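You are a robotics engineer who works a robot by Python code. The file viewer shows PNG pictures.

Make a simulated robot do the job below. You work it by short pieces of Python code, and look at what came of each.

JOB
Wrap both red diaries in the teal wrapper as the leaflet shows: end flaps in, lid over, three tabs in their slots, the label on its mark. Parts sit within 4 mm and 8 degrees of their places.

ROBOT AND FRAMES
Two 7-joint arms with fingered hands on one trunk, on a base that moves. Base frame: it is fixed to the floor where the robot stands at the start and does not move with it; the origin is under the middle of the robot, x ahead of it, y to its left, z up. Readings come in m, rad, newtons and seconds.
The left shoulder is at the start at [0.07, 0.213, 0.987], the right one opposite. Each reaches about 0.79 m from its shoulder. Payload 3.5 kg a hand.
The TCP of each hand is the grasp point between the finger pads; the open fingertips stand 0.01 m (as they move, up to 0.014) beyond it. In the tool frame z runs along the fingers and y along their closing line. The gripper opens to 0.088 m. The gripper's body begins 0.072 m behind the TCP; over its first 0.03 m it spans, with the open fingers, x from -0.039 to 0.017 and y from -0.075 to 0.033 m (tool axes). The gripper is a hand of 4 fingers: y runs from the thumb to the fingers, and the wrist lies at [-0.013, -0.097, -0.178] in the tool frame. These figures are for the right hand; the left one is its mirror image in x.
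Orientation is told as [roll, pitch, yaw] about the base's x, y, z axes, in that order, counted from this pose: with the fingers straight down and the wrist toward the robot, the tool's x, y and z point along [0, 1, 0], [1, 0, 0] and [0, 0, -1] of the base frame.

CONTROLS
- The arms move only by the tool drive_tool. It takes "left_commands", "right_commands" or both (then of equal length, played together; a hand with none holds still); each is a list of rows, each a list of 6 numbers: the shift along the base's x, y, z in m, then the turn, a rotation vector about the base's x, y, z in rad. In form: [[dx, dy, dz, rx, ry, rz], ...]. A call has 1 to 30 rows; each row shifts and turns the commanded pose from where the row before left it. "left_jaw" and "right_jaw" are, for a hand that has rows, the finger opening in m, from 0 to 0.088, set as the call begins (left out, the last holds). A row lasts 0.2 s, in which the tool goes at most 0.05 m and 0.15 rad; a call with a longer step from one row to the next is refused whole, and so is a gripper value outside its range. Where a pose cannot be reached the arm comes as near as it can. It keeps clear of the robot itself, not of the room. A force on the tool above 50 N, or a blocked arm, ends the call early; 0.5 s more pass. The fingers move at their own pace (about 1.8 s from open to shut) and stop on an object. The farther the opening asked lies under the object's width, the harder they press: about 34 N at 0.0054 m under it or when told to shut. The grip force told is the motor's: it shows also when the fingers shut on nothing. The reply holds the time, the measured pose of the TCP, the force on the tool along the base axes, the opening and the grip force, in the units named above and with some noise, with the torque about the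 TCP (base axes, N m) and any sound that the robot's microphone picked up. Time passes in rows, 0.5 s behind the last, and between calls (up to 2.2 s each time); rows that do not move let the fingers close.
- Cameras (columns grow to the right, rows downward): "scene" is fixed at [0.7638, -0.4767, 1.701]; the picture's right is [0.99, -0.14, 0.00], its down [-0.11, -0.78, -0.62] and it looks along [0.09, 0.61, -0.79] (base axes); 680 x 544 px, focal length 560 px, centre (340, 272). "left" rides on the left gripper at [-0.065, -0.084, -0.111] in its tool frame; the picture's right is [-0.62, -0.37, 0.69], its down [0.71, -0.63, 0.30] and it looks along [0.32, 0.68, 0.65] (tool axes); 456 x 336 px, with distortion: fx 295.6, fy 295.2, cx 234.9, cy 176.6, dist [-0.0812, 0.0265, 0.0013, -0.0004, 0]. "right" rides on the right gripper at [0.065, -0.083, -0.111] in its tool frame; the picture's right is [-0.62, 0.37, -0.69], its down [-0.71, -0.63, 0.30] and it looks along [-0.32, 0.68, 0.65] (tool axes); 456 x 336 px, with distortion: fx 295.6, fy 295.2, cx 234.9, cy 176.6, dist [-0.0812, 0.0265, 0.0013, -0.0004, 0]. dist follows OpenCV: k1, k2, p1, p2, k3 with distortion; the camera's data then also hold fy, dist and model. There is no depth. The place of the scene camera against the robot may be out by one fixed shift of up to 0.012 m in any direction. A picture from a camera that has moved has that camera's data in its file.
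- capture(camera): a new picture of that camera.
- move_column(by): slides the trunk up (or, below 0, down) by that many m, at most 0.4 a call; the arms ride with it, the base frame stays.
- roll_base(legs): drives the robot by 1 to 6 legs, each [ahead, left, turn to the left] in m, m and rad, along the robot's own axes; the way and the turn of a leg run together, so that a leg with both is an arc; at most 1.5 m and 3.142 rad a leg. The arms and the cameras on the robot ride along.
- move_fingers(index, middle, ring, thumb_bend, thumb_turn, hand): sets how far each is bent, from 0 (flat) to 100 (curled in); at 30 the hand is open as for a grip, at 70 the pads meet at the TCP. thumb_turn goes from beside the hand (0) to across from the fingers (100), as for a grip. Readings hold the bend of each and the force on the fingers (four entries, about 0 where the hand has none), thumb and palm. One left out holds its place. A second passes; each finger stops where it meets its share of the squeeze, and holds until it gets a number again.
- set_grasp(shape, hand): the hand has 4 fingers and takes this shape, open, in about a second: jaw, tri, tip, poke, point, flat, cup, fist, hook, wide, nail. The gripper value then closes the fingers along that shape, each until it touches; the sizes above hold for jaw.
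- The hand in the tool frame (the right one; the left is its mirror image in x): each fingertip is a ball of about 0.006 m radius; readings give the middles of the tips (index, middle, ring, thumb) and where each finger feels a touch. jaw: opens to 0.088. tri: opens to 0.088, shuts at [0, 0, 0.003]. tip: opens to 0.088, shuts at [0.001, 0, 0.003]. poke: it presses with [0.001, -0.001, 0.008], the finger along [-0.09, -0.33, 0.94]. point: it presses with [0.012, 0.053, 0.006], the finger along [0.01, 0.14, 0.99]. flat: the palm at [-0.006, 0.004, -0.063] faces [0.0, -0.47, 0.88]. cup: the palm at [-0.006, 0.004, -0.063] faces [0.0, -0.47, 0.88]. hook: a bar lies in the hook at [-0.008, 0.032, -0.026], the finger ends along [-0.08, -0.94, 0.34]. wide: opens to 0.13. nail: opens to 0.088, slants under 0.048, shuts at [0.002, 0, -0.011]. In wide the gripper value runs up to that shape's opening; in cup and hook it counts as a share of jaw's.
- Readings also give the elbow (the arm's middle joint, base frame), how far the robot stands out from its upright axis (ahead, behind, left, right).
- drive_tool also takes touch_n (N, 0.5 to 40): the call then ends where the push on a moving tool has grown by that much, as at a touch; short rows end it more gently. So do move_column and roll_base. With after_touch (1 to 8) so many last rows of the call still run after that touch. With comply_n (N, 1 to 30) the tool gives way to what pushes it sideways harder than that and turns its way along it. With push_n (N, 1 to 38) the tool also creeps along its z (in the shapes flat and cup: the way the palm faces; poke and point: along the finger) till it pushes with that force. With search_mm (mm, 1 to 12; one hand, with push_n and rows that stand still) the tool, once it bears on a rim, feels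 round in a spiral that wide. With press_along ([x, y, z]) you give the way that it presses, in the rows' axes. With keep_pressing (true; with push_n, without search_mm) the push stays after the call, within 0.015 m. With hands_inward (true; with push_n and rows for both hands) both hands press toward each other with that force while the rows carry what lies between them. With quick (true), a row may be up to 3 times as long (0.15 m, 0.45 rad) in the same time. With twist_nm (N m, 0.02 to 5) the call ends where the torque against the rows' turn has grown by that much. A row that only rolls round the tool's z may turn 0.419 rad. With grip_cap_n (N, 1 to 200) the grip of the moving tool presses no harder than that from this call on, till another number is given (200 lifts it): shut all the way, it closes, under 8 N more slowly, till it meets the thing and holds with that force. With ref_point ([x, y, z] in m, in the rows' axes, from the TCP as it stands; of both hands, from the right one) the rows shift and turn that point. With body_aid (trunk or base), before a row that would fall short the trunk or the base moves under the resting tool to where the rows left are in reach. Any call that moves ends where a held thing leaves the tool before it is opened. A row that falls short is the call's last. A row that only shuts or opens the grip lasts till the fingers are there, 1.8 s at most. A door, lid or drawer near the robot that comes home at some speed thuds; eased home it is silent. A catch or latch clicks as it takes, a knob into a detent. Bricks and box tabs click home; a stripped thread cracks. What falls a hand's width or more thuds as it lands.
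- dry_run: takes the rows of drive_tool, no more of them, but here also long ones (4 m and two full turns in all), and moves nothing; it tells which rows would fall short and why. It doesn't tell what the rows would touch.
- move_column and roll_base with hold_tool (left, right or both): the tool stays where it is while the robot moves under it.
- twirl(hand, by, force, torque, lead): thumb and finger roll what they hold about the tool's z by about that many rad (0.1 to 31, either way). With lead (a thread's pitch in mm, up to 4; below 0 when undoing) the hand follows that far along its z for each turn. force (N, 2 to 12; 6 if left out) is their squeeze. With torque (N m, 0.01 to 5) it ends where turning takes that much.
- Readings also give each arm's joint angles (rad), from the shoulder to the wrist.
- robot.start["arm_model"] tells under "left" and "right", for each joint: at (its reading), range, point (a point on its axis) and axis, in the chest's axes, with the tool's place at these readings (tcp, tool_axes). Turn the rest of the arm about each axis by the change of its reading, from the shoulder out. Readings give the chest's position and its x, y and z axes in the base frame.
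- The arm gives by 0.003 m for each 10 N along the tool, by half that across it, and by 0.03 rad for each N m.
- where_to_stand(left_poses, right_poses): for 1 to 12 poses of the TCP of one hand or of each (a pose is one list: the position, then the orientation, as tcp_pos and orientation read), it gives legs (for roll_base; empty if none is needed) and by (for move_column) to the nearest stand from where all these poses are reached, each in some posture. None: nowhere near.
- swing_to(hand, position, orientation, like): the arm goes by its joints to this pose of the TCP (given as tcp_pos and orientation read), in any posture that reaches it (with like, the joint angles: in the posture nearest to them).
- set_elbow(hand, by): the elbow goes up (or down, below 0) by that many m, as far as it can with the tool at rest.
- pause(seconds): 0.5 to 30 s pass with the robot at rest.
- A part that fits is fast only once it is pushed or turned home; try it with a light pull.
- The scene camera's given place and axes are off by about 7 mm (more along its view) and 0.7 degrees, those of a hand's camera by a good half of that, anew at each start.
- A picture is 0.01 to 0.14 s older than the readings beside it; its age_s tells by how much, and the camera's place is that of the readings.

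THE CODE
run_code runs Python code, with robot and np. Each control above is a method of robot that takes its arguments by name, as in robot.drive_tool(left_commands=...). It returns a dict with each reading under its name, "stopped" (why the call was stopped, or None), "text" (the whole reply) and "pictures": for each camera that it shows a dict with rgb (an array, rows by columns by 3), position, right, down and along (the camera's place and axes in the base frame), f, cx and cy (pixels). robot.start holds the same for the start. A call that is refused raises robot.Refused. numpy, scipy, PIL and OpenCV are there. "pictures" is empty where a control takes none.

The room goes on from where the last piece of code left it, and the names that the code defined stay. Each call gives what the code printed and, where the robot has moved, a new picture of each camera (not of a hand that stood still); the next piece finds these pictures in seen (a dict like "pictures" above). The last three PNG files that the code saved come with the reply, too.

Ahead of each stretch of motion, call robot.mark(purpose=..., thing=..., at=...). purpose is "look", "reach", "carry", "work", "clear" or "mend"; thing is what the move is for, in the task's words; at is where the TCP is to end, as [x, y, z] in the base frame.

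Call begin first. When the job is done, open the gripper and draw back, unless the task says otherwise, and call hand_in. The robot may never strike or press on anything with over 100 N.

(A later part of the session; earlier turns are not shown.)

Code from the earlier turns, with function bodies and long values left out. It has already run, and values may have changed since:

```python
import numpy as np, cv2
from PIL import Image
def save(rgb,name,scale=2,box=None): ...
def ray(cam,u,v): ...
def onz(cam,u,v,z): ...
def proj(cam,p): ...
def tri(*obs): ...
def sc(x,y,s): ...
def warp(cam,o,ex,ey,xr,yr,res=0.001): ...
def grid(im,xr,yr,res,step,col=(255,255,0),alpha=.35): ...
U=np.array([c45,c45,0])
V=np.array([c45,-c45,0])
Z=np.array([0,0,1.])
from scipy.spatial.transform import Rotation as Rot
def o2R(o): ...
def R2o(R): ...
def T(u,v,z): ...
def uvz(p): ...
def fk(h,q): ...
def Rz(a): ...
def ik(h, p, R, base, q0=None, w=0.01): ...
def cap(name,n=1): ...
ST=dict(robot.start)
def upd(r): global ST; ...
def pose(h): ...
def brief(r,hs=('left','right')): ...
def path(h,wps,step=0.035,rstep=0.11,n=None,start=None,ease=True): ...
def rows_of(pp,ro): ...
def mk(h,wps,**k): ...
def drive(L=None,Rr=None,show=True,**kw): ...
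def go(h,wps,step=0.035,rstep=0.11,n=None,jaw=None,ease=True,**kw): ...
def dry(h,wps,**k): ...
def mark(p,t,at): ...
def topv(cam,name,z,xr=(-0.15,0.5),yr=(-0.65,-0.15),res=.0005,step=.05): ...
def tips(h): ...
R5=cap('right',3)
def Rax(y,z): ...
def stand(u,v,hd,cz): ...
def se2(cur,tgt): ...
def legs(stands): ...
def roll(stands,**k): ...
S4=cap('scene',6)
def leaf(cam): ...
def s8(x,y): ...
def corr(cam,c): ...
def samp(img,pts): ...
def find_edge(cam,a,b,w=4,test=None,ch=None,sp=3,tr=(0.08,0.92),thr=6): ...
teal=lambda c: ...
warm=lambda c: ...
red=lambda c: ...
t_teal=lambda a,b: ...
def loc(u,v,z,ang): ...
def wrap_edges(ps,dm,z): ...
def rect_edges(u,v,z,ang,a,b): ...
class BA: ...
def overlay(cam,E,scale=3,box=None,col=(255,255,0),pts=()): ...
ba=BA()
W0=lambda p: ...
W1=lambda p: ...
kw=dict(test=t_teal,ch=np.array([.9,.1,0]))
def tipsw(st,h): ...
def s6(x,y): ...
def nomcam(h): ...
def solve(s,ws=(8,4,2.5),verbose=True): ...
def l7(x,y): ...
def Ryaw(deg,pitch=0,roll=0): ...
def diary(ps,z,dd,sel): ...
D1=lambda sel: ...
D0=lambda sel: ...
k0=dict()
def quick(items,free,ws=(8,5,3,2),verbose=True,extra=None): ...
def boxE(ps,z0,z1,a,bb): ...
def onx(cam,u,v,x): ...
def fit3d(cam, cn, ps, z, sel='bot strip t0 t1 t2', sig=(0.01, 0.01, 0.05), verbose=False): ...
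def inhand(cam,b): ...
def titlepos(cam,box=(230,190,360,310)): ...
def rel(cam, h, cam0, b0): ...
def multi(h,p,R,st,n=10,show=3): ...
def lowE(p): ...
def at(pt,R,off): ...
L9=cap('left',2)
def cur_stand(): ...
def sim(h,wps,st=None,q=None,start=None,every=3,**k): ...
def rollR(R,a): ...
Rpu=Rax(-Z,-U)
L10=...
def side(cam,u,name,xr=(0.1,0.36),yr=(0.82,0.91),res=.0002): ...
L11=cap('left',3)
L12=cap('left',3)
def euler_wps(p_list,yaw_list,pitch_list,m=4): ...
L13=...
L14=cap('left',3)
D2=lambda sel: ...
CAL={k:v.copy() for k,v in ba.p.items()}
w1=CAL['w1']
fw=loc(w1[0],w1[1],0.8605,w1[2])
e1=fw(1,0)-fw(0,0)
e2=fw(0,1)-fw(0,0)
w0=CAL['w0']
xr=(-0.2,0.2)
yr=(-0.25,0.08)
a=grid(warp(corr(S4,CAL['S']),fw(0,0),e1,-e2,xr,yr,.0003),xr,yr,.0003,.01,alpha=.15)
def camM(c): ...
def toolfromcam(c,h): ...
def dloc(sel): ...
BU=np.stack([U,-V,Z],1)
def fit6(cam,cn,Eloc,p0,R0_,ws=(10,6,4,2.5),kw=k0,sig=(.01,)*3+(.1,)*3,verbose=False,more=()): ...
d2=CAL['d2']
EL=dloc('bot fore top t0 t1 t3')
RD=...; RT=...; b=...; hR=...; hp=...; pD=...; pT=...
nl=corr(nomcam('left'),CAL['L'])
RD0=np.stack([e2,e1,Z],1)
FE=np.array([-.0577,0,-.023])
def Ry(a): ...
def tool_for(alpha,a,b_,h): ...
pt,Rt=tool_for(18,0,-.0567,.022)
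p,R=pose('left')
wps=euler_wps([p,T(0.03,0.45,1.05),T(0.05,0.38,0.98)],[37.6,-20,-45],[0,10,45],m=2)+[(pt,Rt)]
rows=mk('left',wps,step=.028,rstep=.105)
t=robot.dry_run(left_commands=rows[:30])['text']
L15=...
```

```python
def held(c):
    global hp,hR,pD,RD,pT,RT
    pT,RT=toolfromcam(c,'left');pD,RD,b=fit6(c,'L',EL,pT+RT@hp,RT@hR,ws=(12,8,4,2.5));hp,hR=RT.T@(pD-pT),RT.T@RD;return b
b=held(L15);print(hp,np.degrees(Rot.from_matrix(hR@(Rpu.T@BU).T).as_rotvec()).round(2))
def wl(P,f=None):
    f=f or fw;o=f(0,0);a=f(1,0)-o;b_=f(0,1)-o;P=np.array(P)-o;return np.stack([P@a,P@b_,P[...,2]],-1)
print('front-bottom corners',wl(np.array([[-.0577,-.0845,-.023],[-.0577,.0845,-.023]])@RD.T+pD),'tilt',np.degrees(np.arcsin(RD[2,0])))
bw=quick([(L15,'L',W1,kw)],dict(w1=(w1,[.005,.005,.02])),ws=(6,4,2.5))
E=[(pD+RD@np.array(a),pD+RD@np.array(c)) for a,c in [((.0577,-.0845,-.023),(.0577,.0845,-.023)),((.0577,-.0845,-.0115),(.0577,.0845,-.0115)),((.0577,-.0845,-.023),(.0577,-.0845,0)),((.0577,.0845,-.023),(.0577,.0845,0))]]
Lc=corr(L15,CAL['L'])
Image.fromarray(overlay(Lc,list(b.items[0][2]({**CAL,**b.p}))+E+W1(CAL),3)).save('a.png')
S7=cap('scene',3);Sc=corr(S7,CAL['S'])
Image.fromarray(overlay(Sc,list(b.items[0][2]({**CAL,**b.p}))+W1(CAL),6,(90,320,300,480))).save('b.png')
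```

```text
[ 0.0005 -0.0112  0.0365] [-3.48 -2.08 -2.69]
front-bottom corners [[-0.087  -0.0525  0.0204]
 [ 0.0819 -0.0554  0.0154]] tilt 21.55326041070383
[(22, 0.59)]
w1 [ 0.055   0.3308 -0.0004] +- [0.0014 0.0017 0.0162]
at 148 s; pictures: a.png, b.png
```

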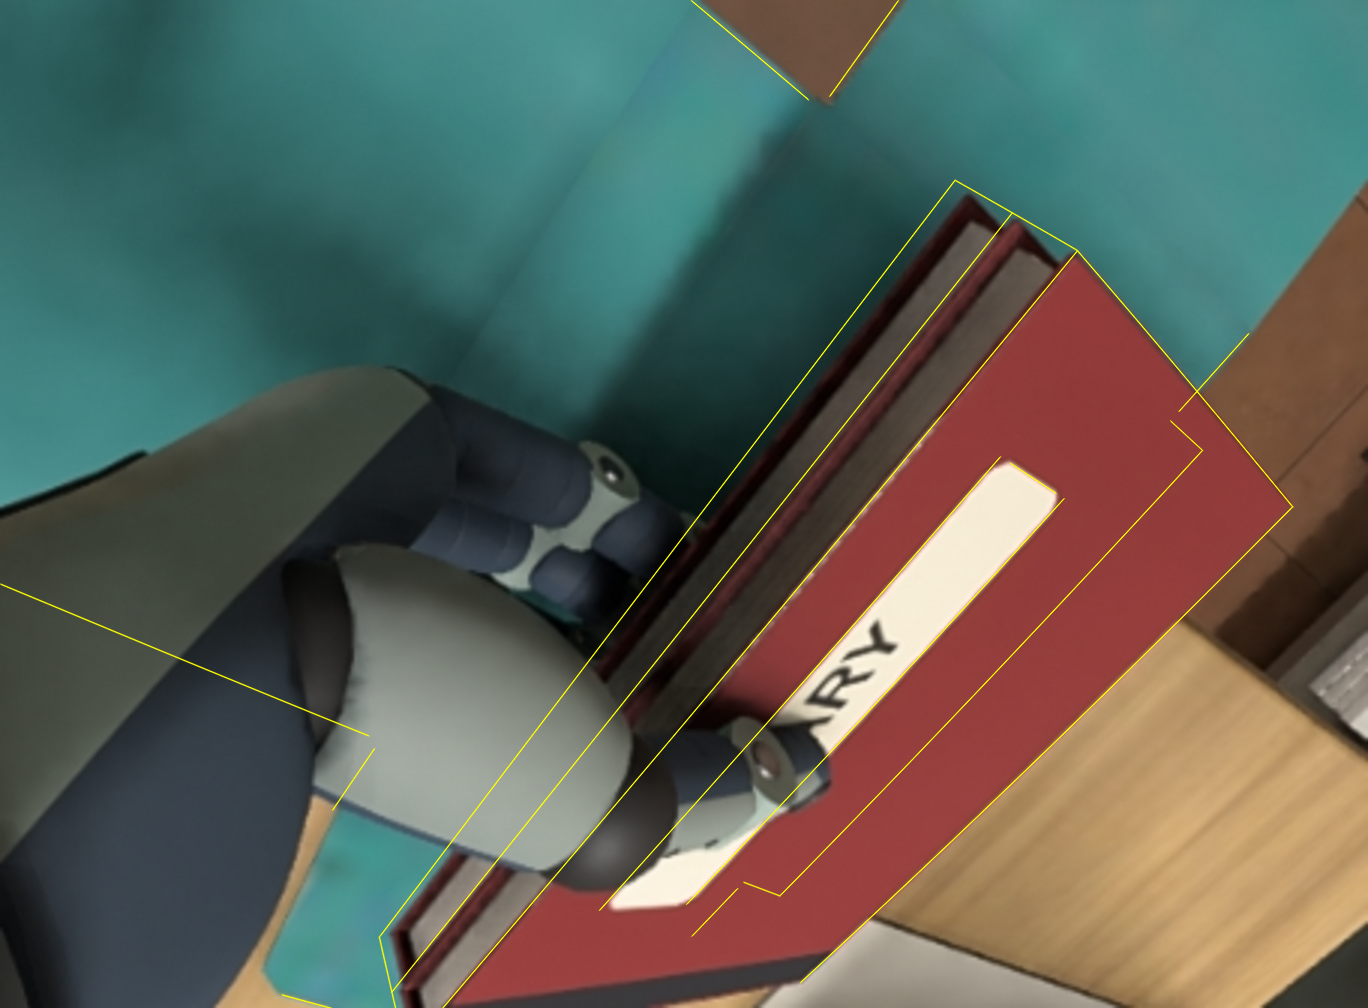

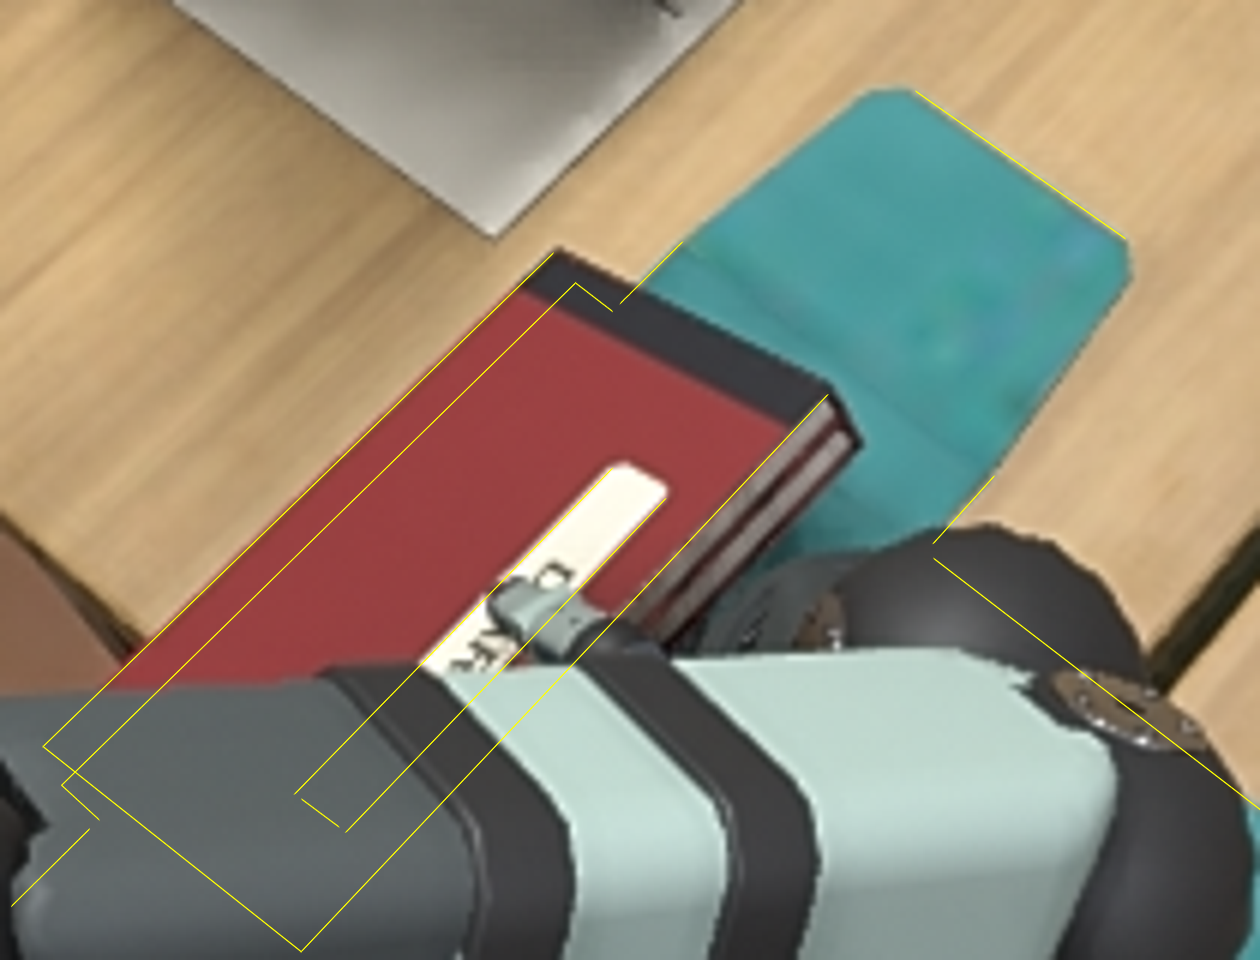

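```python
pt,Rt=tool_for(20.5,0.0,-.0562,.005)
r=go('left',[(pt,Rt)],step=.005,rstep=.02,show=False)
L16=cap('left',2);b=held(L16)
fc=wl(np.array([[-.0577,-.0845,-.022],[-.0577,.0845,-.022]])@RD.T+pD);print('front-bottom corners',fc,'tilt',np.degrees(np.arcsin(RD[2,0])),uvz(tips('left')))
Lc=corr(L16,CAL['L'])
Image.fromarray(overlay(Lc,list(b.items[0][2]({**CAL,**b.p}))+W1(CAL),3)).save('a.png')
```

```text
front-bottom corners [[-0.089  -0.0565  0.005 ]
 [ 0.08   -0.0576  0.0036]] tilt 21.155664358249158 [[0.0447 0.3599 0.8937]
 [0.0617 0.3605 0.8931]
 [0.0744 0.3633 0.8943]
 [0.0525 0.3517 0.9222]]
at 149 s; pictures: scene, left, a.png
```

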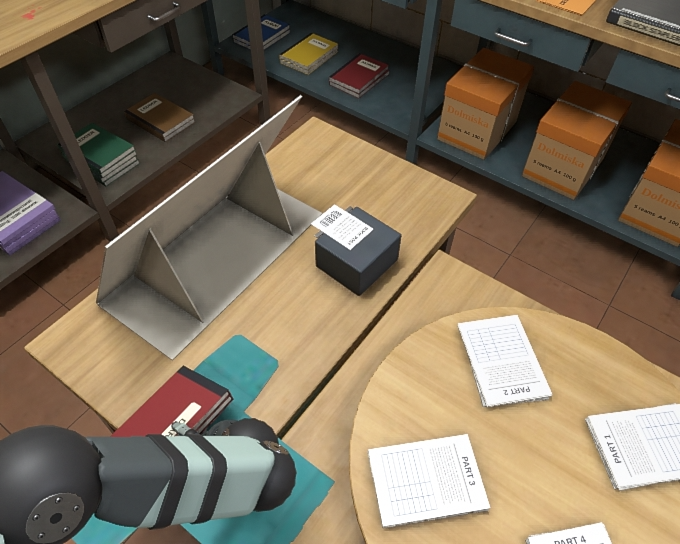

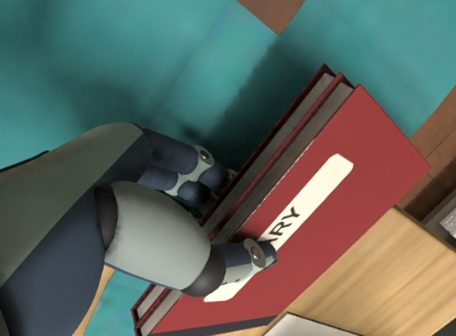

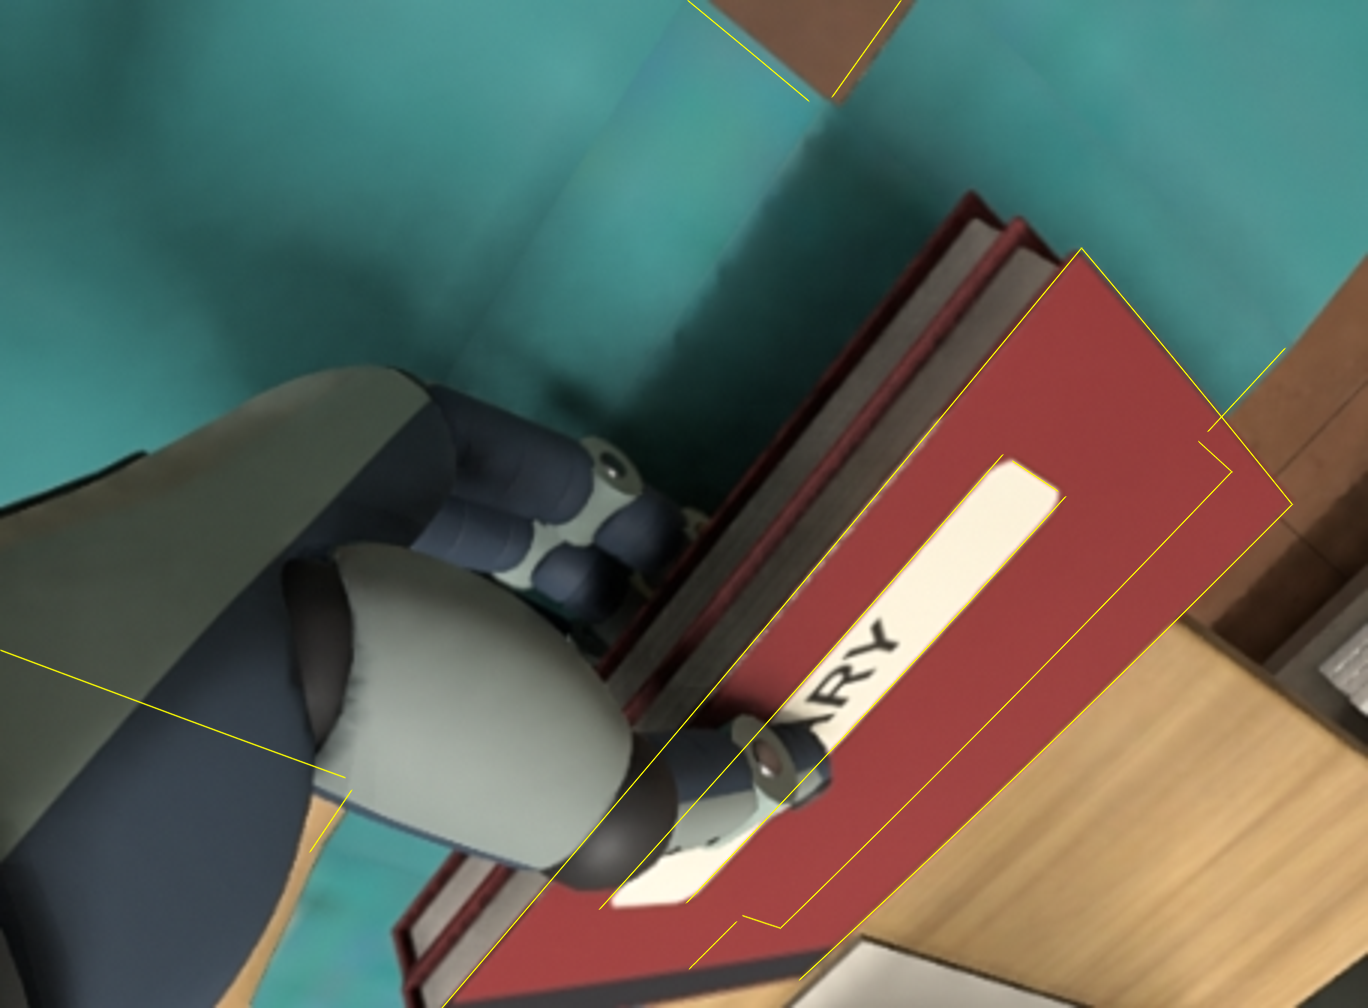

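```python
L16=cap('left',3);b=held(L16)
fc=wl(np.array([[-.0577,-.0845,-.022],[-.0577,.0845,-.022]])@RD.T+pD);print('left cam',fc,hp)
print(toolfromcam(L16,'left')[0],pose('left')[0],Rot.from_matrix(toolfromcam(L16,'left')[1]@pose('left')[1].T).as_rotvec())
bw=quick([(L16,'L',W1,kw)],dict(w1=(w1,[.005,.005,.002])),ws=(8,4,2.5))
S7=cap('scene',4);Sc=corr(S7,CAL['S'])
bs=quick([(S7,'S',W1,kw)],dict(w1=(w1,[.005,.005,.01])),ws=(4,2.5))
ES=dloc('bot spine strip t0 t1 t2')
p2,R2_,b2=fit6(S7,'S',ES,pD,RD,ws=(4,3,2),sig=(.01,.01,.0005,.005,.005,.02))
print('scene',wl(np.array([[-.0577,-.0845,-.022],[-.0577,.0845,-.022]])@R2_.T+p2))
Image.fromarray(overlay(Sc,list(ES@RD.T+pD)+W1(CAL),8,(130,330,290,450))).save('b.png')
```

```text
left cam [[-0.0894 -0.0566  0.0054]
 [ 0.0795 -0.0578  0.003 ]] [-0.     -0.011   0.0364]
[ 0.5899 -0.1333  0.9065] [ 0.5914 -0.1323  0.9079] [-0.0047 -0.001   0.0032]
[(28, 0.46)]
w1 [ 0.0531  0.3305 -0.0069] +- [0.0006 0.0002 0.0015]
[(54, 0.07)]
w1 [ 0.0553  0.332  -0.0041] +- [0.0005 0.0005 0.0034]
scene [[-0.0863 -0.0561  0.0056]
 [ 0.0826 -0.058   0.003 ]]
at 149 s; pictures: b.png
```

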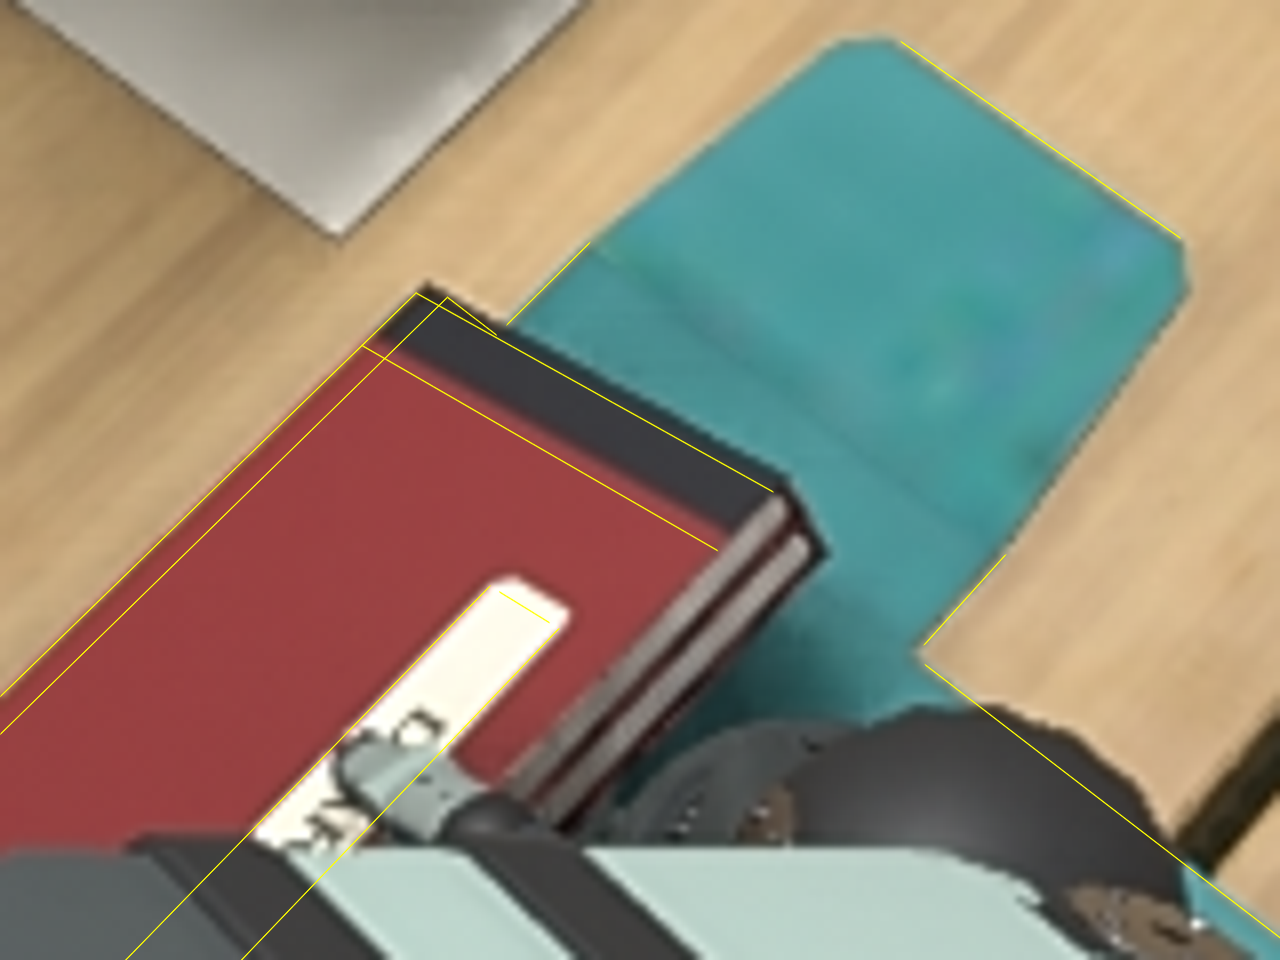

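```python
mark('carry','red diaries',T(0.056,0.366,0.892))
rows=[list(0.002*e1+[0,0,-0.001])+[0,0,0],[0,0,-.002,0,0,0],[0,0,-.002,0,0,0]]+[list(0.0006*e2+[0,0,-0.002])+[0,0,0]]*5
r=drive(rows,None,touch_n=6)
L17=cap('left',2);b=held(L17)
fc=wl(np.array([[-.0577,-.0845,-.022],[-.0577,.0845,-.022]])@RD.T+pD);print('front-bottom corners',fc,'tilt',np.degrees(np.arcsin(RD[2,0])),wl(tips('left')),hp)
bw=quick([(L17,'L',W1,kw)],dict(w1=(w1,[.005,.005,.002])),ws=(8,4,2.5))
Image.fromarray(overlay(corr(L17,CAL['L']),list(b.items[0][2]({**CAL,**b.p}))+W1(CAL),3)).save('a.png');print(ST['left_bend'])
```

```text
t 151.7 stopped: stopped in row 8 (left hand): the force on the tool changed by as much as was asked; the commanded pose now lies on the row's line, as far along as the tool got
  left uvz [0.0556 0.3625 0.8976] ori [-0.121, 1.279, -0.953] F [0.2, -0.2, 3.1] T [-0.02, 0.0, 0.03] w 0.0152 gf 23.5 ff [13.3, 10.6, 3.5, 0.1, 23.5, 0.0] q [2.264, 0.279, 0.319, 1.735, 1.159, -0.333, -2.053]
  > left joints allow a turn about the tool's z of: [1.222, -2.094]
  > stopped in row 8 (left hand): the force on the tool changed by as much as was asked; the commanded pose now lies on the row's line, as far along as the tool got
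front-bottom corners [[-0.0856 -0.0578  0.0041]
 [ 0.0834 -0.0595  0.004 ]] tilt 14.577709435199539 [[-0.0061  0.0323  0.0235]
 [ 0.0092  0.031   0.0223]
 [ 0.0221  0.0352  0.0228]
 [ 0.0014  0.0246  0.0512]] [ 0.0005 -0.0137  0.036 ]
[(34, 0.19)]
w1 [ 0.0535  0.3291 -0.0091] +- [0.0004 0.0002 0.0014]
[62.0, 62.0, 63.0, 61.0, 100.0]
at 152 s; pictures: scene, left, a.png
```

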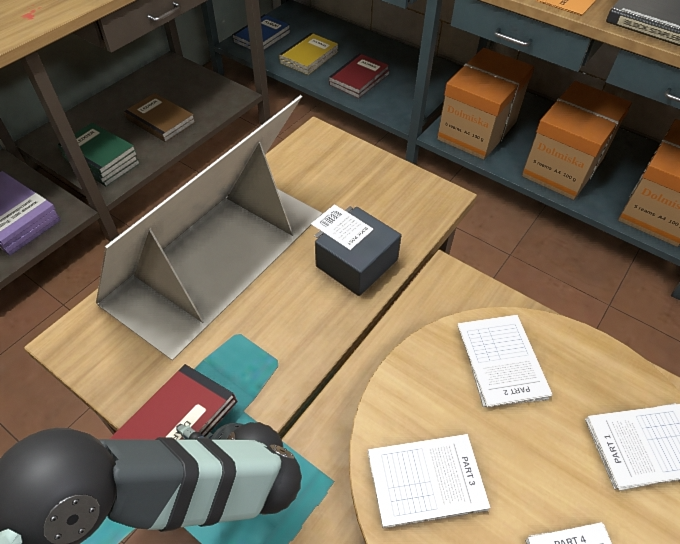

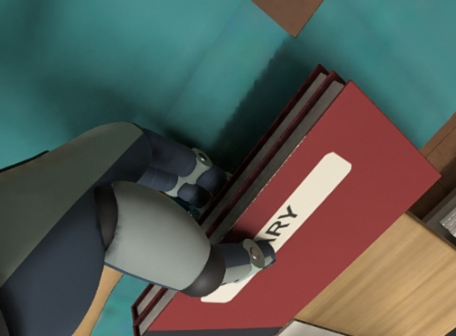

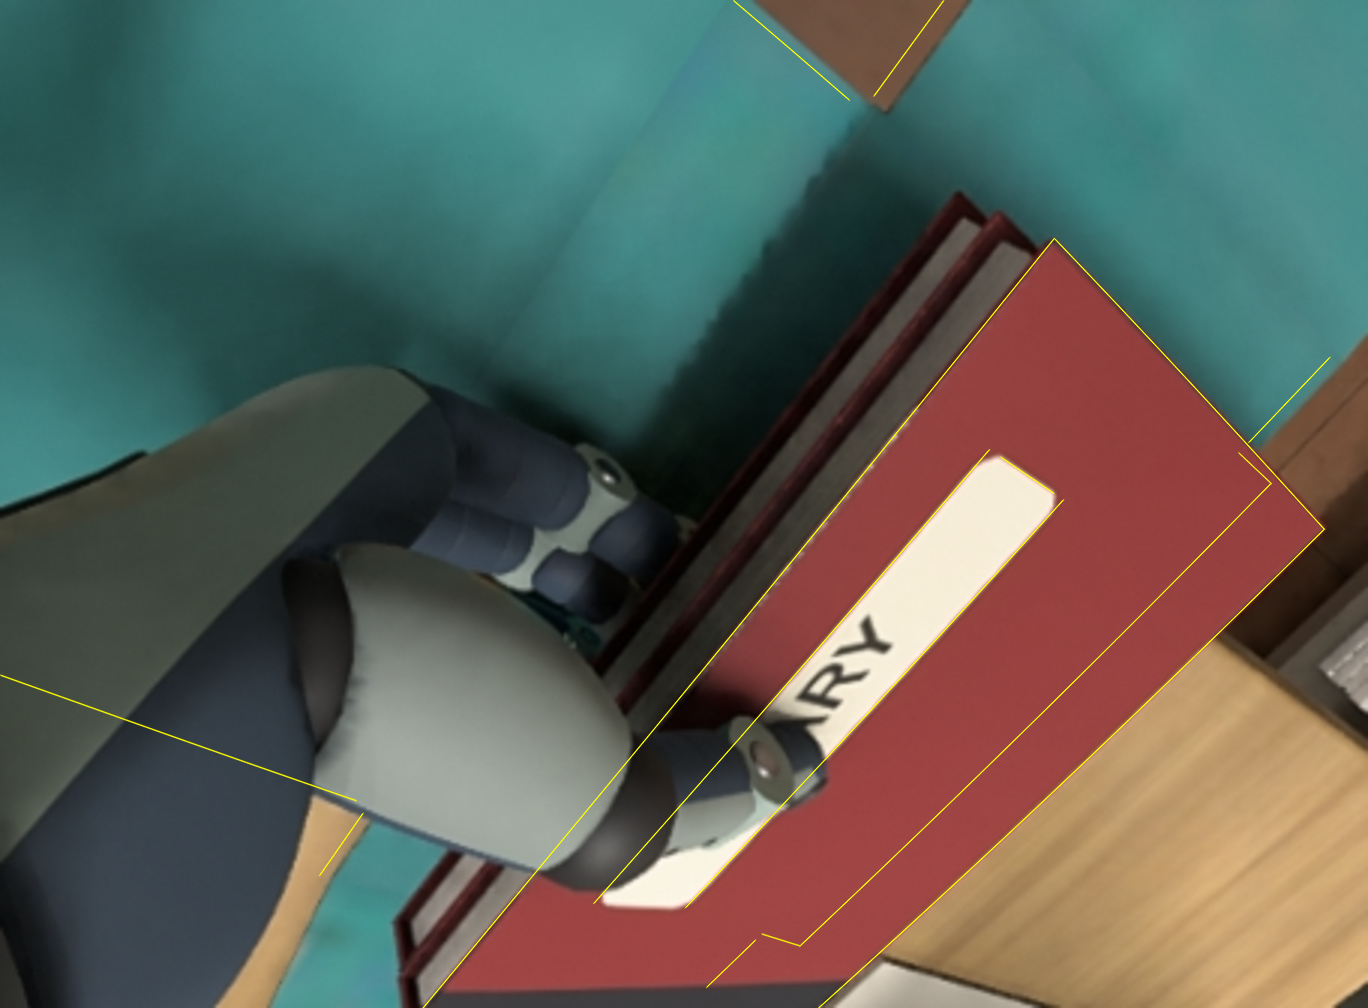

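```python
mark('clear','red diaries',T(0.056,0.44,0.90))
r=upd(robot.move_fingers(thumb_bend=38,hand='left'));brief(r,['left']);print(ST['left_bend'],ST['left_fingertips'])
def restack(c):
    global pD,RD
    pD,RD,b=fit6(c,'L',EL,pD,RD,ws=(14,8,4,2.5))
    fc=wl(np.array([[-.0577,-.0845,-.022],[-.0577,.0845,-.022]])@RD.T+pD);print('front-bottom corners',fc,'tilt',np.degrees(np.arcsin(RD[2,0])),'tips',wl(tips('left')))
    bw=quick([(c,'L',W1,kw)],dict(w1=(w1,[.005,.005,.002])),ws=(8,4,2.5),verbose=False);print('wrapper',bw.p['w1']-w1)
    Image.fromarray(overlay(corr(c,CAL['L']),list(b.items[0][2]({**CAL,**b.p}))+W1(CAL),3)).save('a.png')
L18=cap('left',2);restack(L18)
```

```text
t 153.3 stopped: None
  left uvz [0.0545 0.3628 0.8968] ori [-0.121, 1.273, -0.95] F [0.9, -1.8, 1.1] T [-0.09, -0.1, -0.02] w 0.0422 gf 2.6 ff [0.5, 4.2, 0.3, 0.1, 0.0, 0.0] q [2.264, 0.283, 0.318, 1.733, 1.155, -0.333, -2.056]
[61.0, 61.0, 62.0, 39.0, 100.0] [[-0.0047, 0.0148, 0.0034], [0.0096, 0.0139, 0.0041], [0.0236, 0.0128, 0.0012], [0.0034, -0.0412, 0.0012]]
front-bottom corners [[-0.0832 -0.0575  0.0028]
 [ 0.0858 -0.0594  0.0029]] tilt 14.939041334478846 tips [[-0.0062  0.0317  0.0213]
 [ 0.0081  0.0313  0.0215]
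 [ 0.022   0.0344  0.0229]
 [ 0.0044  0.0179  0.0752]]
wrapper [ 0.0004 -0.0016 -0.0001]
at 153 s; pictures: scene, left, a.png
```

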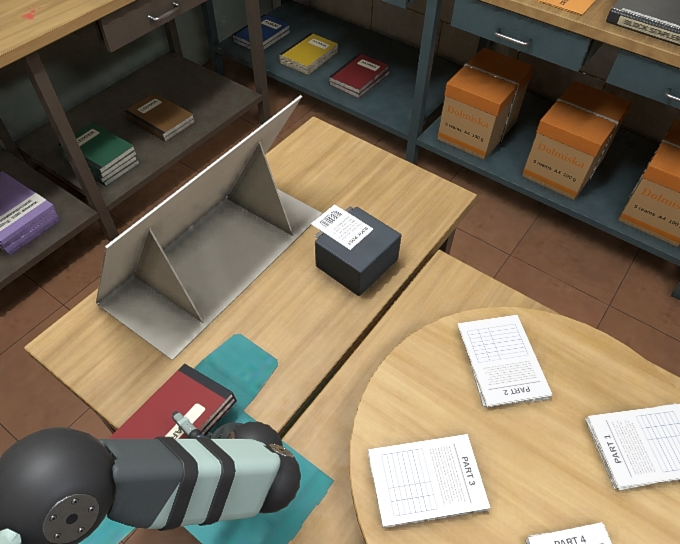

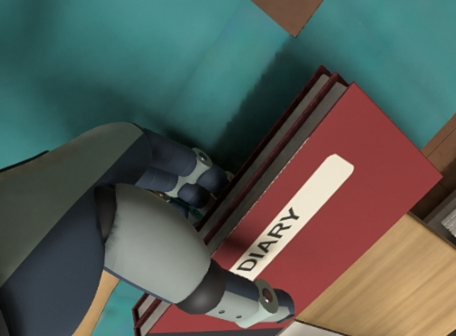

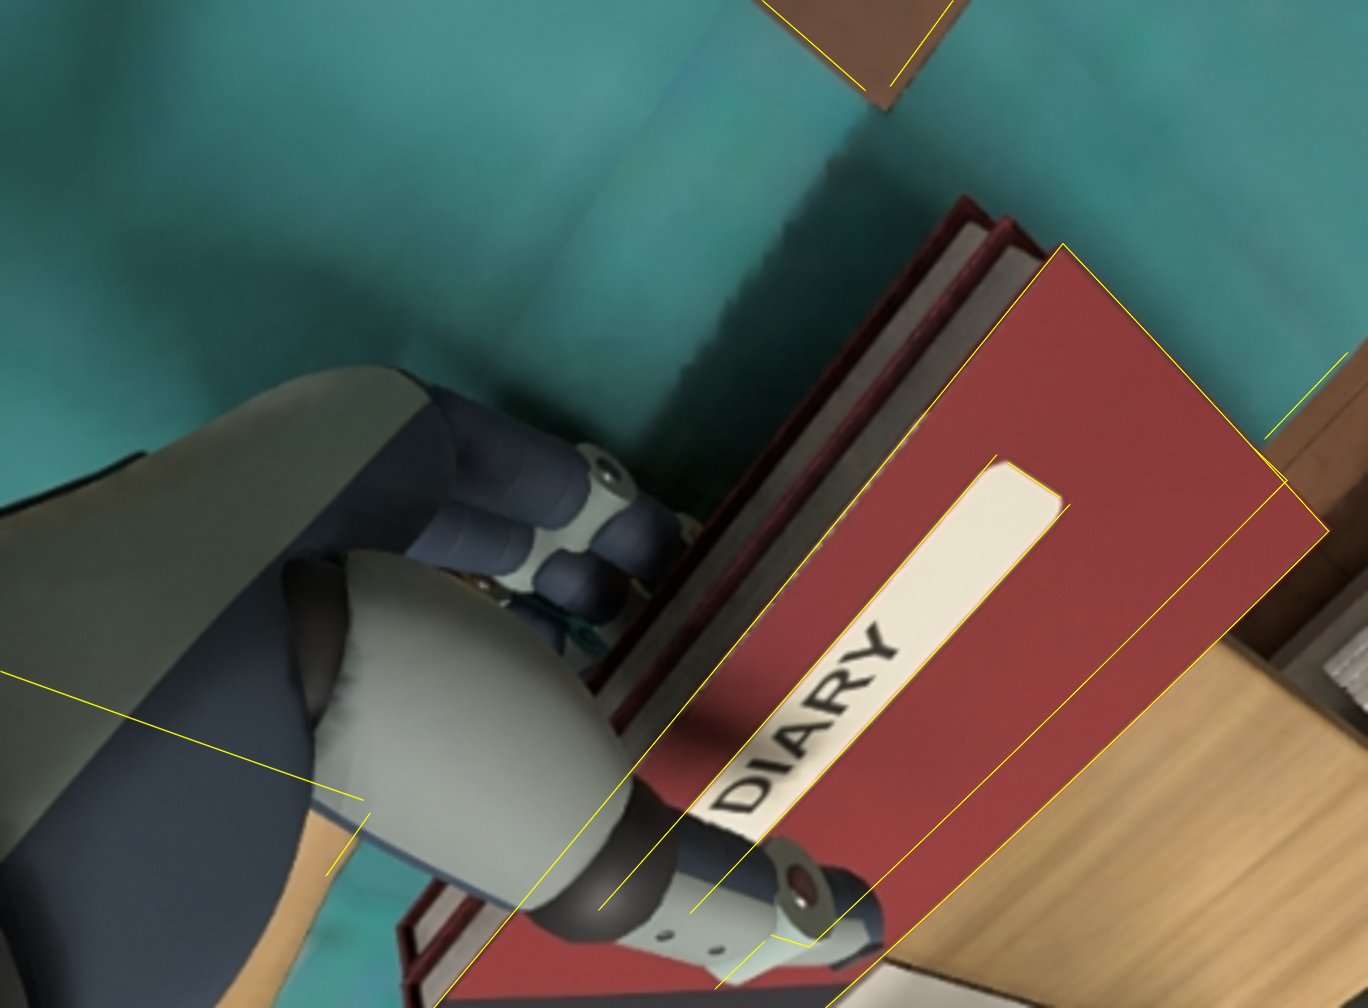

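```python
p,R=pose('left');tm=np.array([.0092,.014,.0037]);t0=p+R@tm;print(wl(t0))
def rot(ax,deg): return Rot.from_rotvec(np.array(ax)/np.linalg.norm(ax)*np.radians(deg)).as_matrix()
wps=[]
for dphi,db,dh in[(8,.002,-.0045),(16,.004,-.0098),(26,.0052,-.0103),(37,.0067,-.0103)]:
    Rn=rot(-e1,dphi)@R;wps.append((at(t0+db*e2+dh*Z,Rn,tm),Rn))
r=go('left',wps,step=.006,rstep=.06)
print(ST['left_bend'],ST['left_fingertips'])
RD=rot(e1,4)@RD;pD=pD-[0,0,.004]
L19=cap('left',2);restack(L19)
```

```text
[0.0077 0.0317 0.0215]
t 157.1 stopped: None
  left uvz [0.0537 0.3595 0.882 ] ori [-0.001, 0.637, -0.85] F [0.0, -0.2, -1.6] T [0.03, 0.03, 0.02] w 0.0438 gf 1.1 ff [1.6, 0.1, 0.1, 0.1, 0.0, 0.1] q [2.475, 0.719, 0.281, 1.698, 0.899, -0.564, -2.339]
  > left joints allow a turn about the tool's z of: [1.745, -5.585]
[58.0, 62.0, 63.0, 40.0, 100.0] [[-0.0052, 0.0177, 0.0033], [0.0084, 0.0137, 0.003], [0.0236, 0.0128, 0.0012], [0.0034, -0.0412, 0.0012]]
front-bottom corners [[-0.0842 -0.0602  0.003 ]
 [ 0.0848 -0.0609  0.0009]] tilt 9.237572872729075 tips [[-0.0077  0.0395  0.0083]
 [ 0.0061  0.0372  0.0109]
 [ 0.0212  0.0384  0.0129]
 [ 0.0036 -0.0061  0.045 ]]
wrapper [ 0.0002 -0.0034 -0.0017]
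at 157 s; pictures: scene, left, a.png
```

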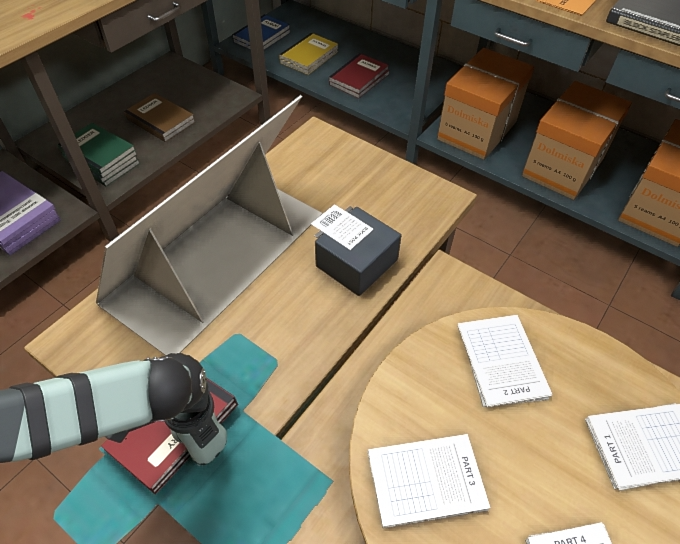

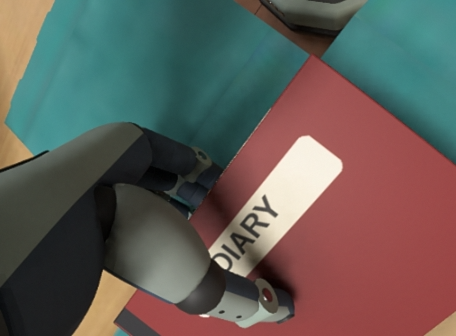

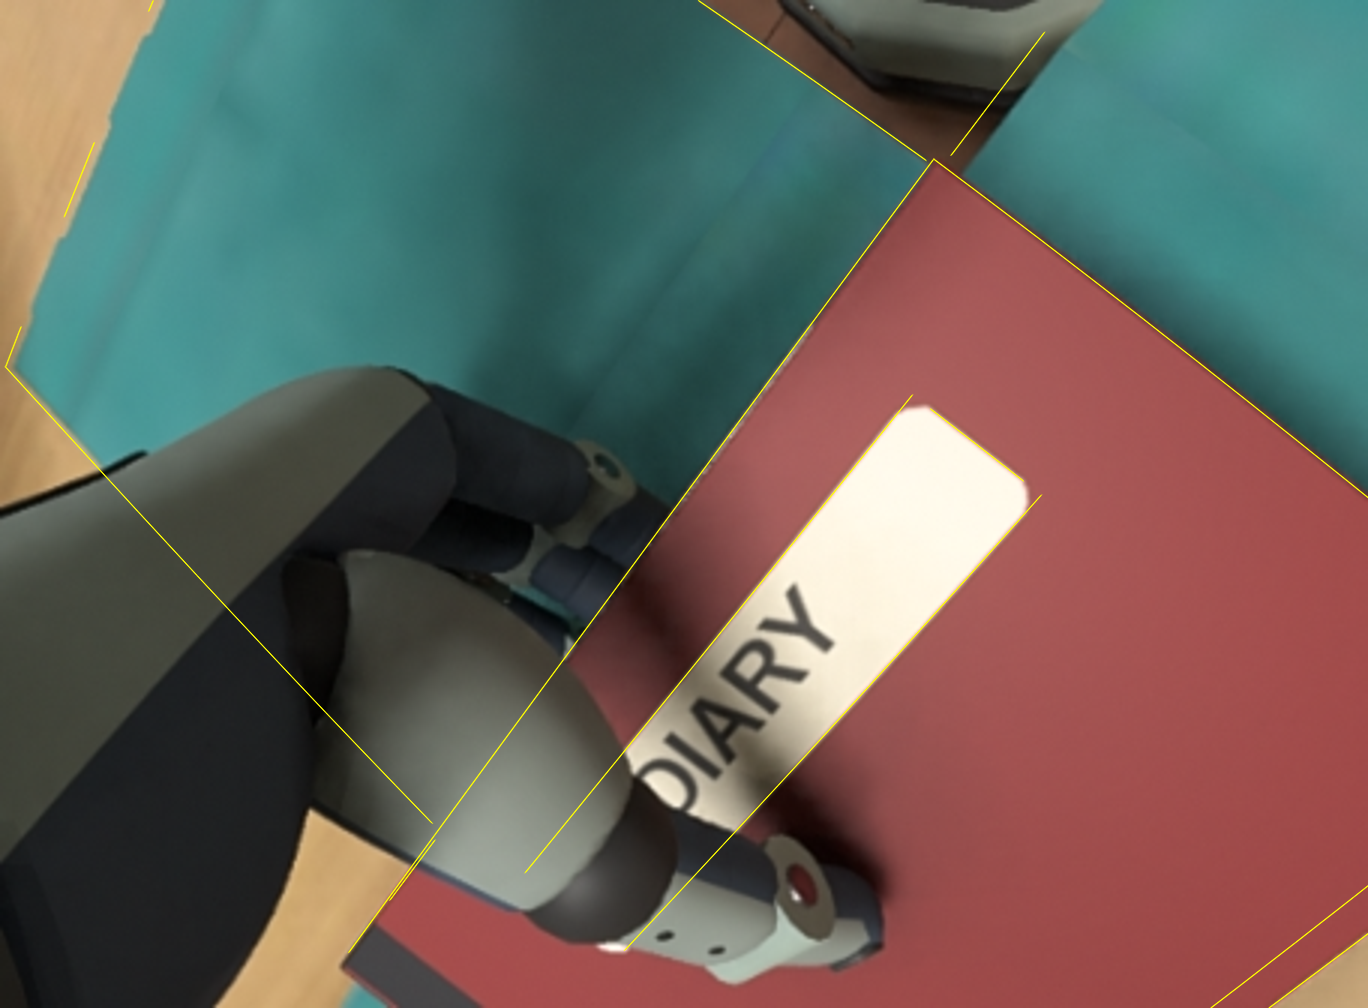

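```python
p,R=pose('left');t0=p+R@tm
Rn=rot(-e1,5)@R
r=go('left',[(at(t0+.009*e2,Rn,tm),Rn)],n=4)
L20=cap('left',2);restack(L20)
```

```text
t 158.4 stopped: None
  left uvz [0.0548 0.3664 0.8816] ori [0.002, 0.549, -0.847] F [-1.0, 0.3, -1.6] T [0.01, 0.07, -0.01] w 0.044 gf 1.6 ff [0.6, 0.0, 1.6, 0.0, 0.5, 0.0] q [2.482, 0.763, 0.288, 1.684, 0.869, -0.613, -2.353]
  > left joints allow a turn about the tool's z of: [1.745, -5.585]
front-bottom corners [[-0.0855 -0.0608  0.005 ]
 [ 0.0835 -0.0604  0.003 ]] tilt 6.8080765740456615 tips [[-0.0064  0.0465  0.0088]
 [ 0.0072  0.0449  0.0114]
 [ 0.0211  0.0483  0.0117]
 [ 0.0047 -0.0012  0.0416]]
wrapper [-0.0018 -0.0023 -0.0027]
at 158 s; pictures: scene, left, a.png
```

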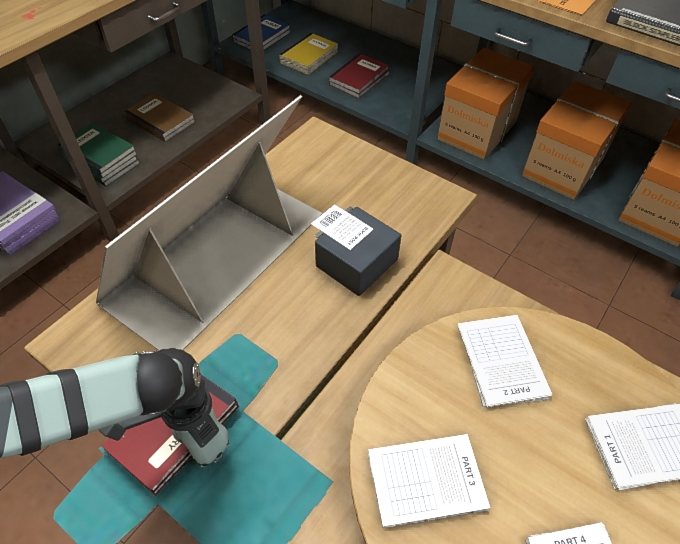

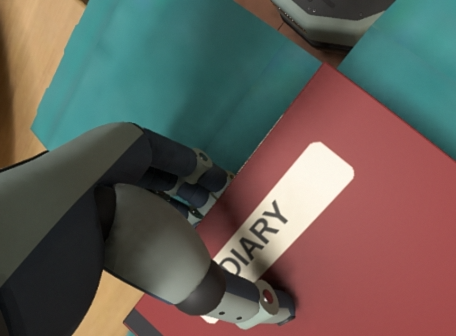

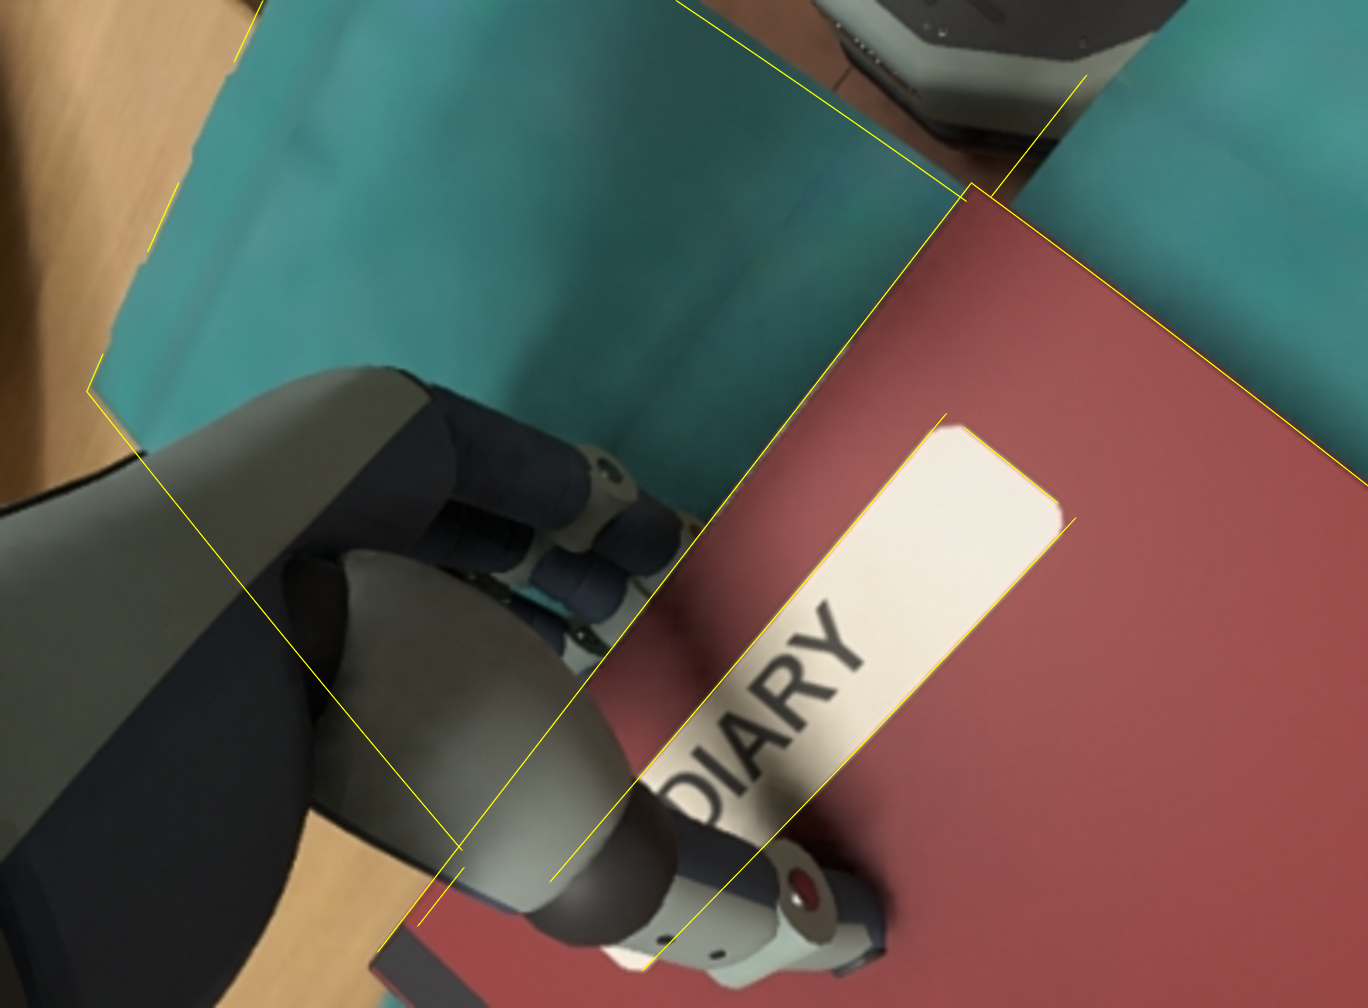

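```python
p,R=pose('left')
rows=[list(e2*d+Z*z)+[0,0,0] for d,z in[(.004,.0003),(.005,.0005),(.006,.0005),(.008,.001),(.008,.004),(.006,.012),(.002,.014)]]
r=drive(rows,None)
RD=RD0.copy();pD=fw(0,0,.025)
L21=cap('left',3);restack(L21)
S8=cap('scene',4);save(S8['rgb'],'b.png',5,(50,320,340,544))
```

```text
t 160.3 stopped: None
  left uvz [0.0537 0.4072 0.9136] ori [0.004, 0.547, -0.847] F [0.8, -1.0, -1.4] T [0.0, -0.02, 0.0] w 0.0433 gf 0.5 ff [0.0, 1.1, 0.3, 0.1, 0.0, 0.1] q [2.519, 0.71, 0.384, 1.728, 0.925, -0.648, -2.262]
  > left joints allow a turn about the tool's z of: [1.745, -5.585]
front-bottom corners [[-0.0804 -0.0561  0.0487]
 [ 0.0874 -0.0503  0.0295]] tilt 7.178410121896355 tips [[-0.0073  0.0874  0.0408]
 [ 0.0075  0.0869  0.0412]
 [ 0.0203  0.0893  0.0438]
 [ 0.0038  0.0397  0.0735]]
wrapper [-0.0031 -0.     -0.0003]
at 160 s; pictures: scene, left, a.png, b.png
```

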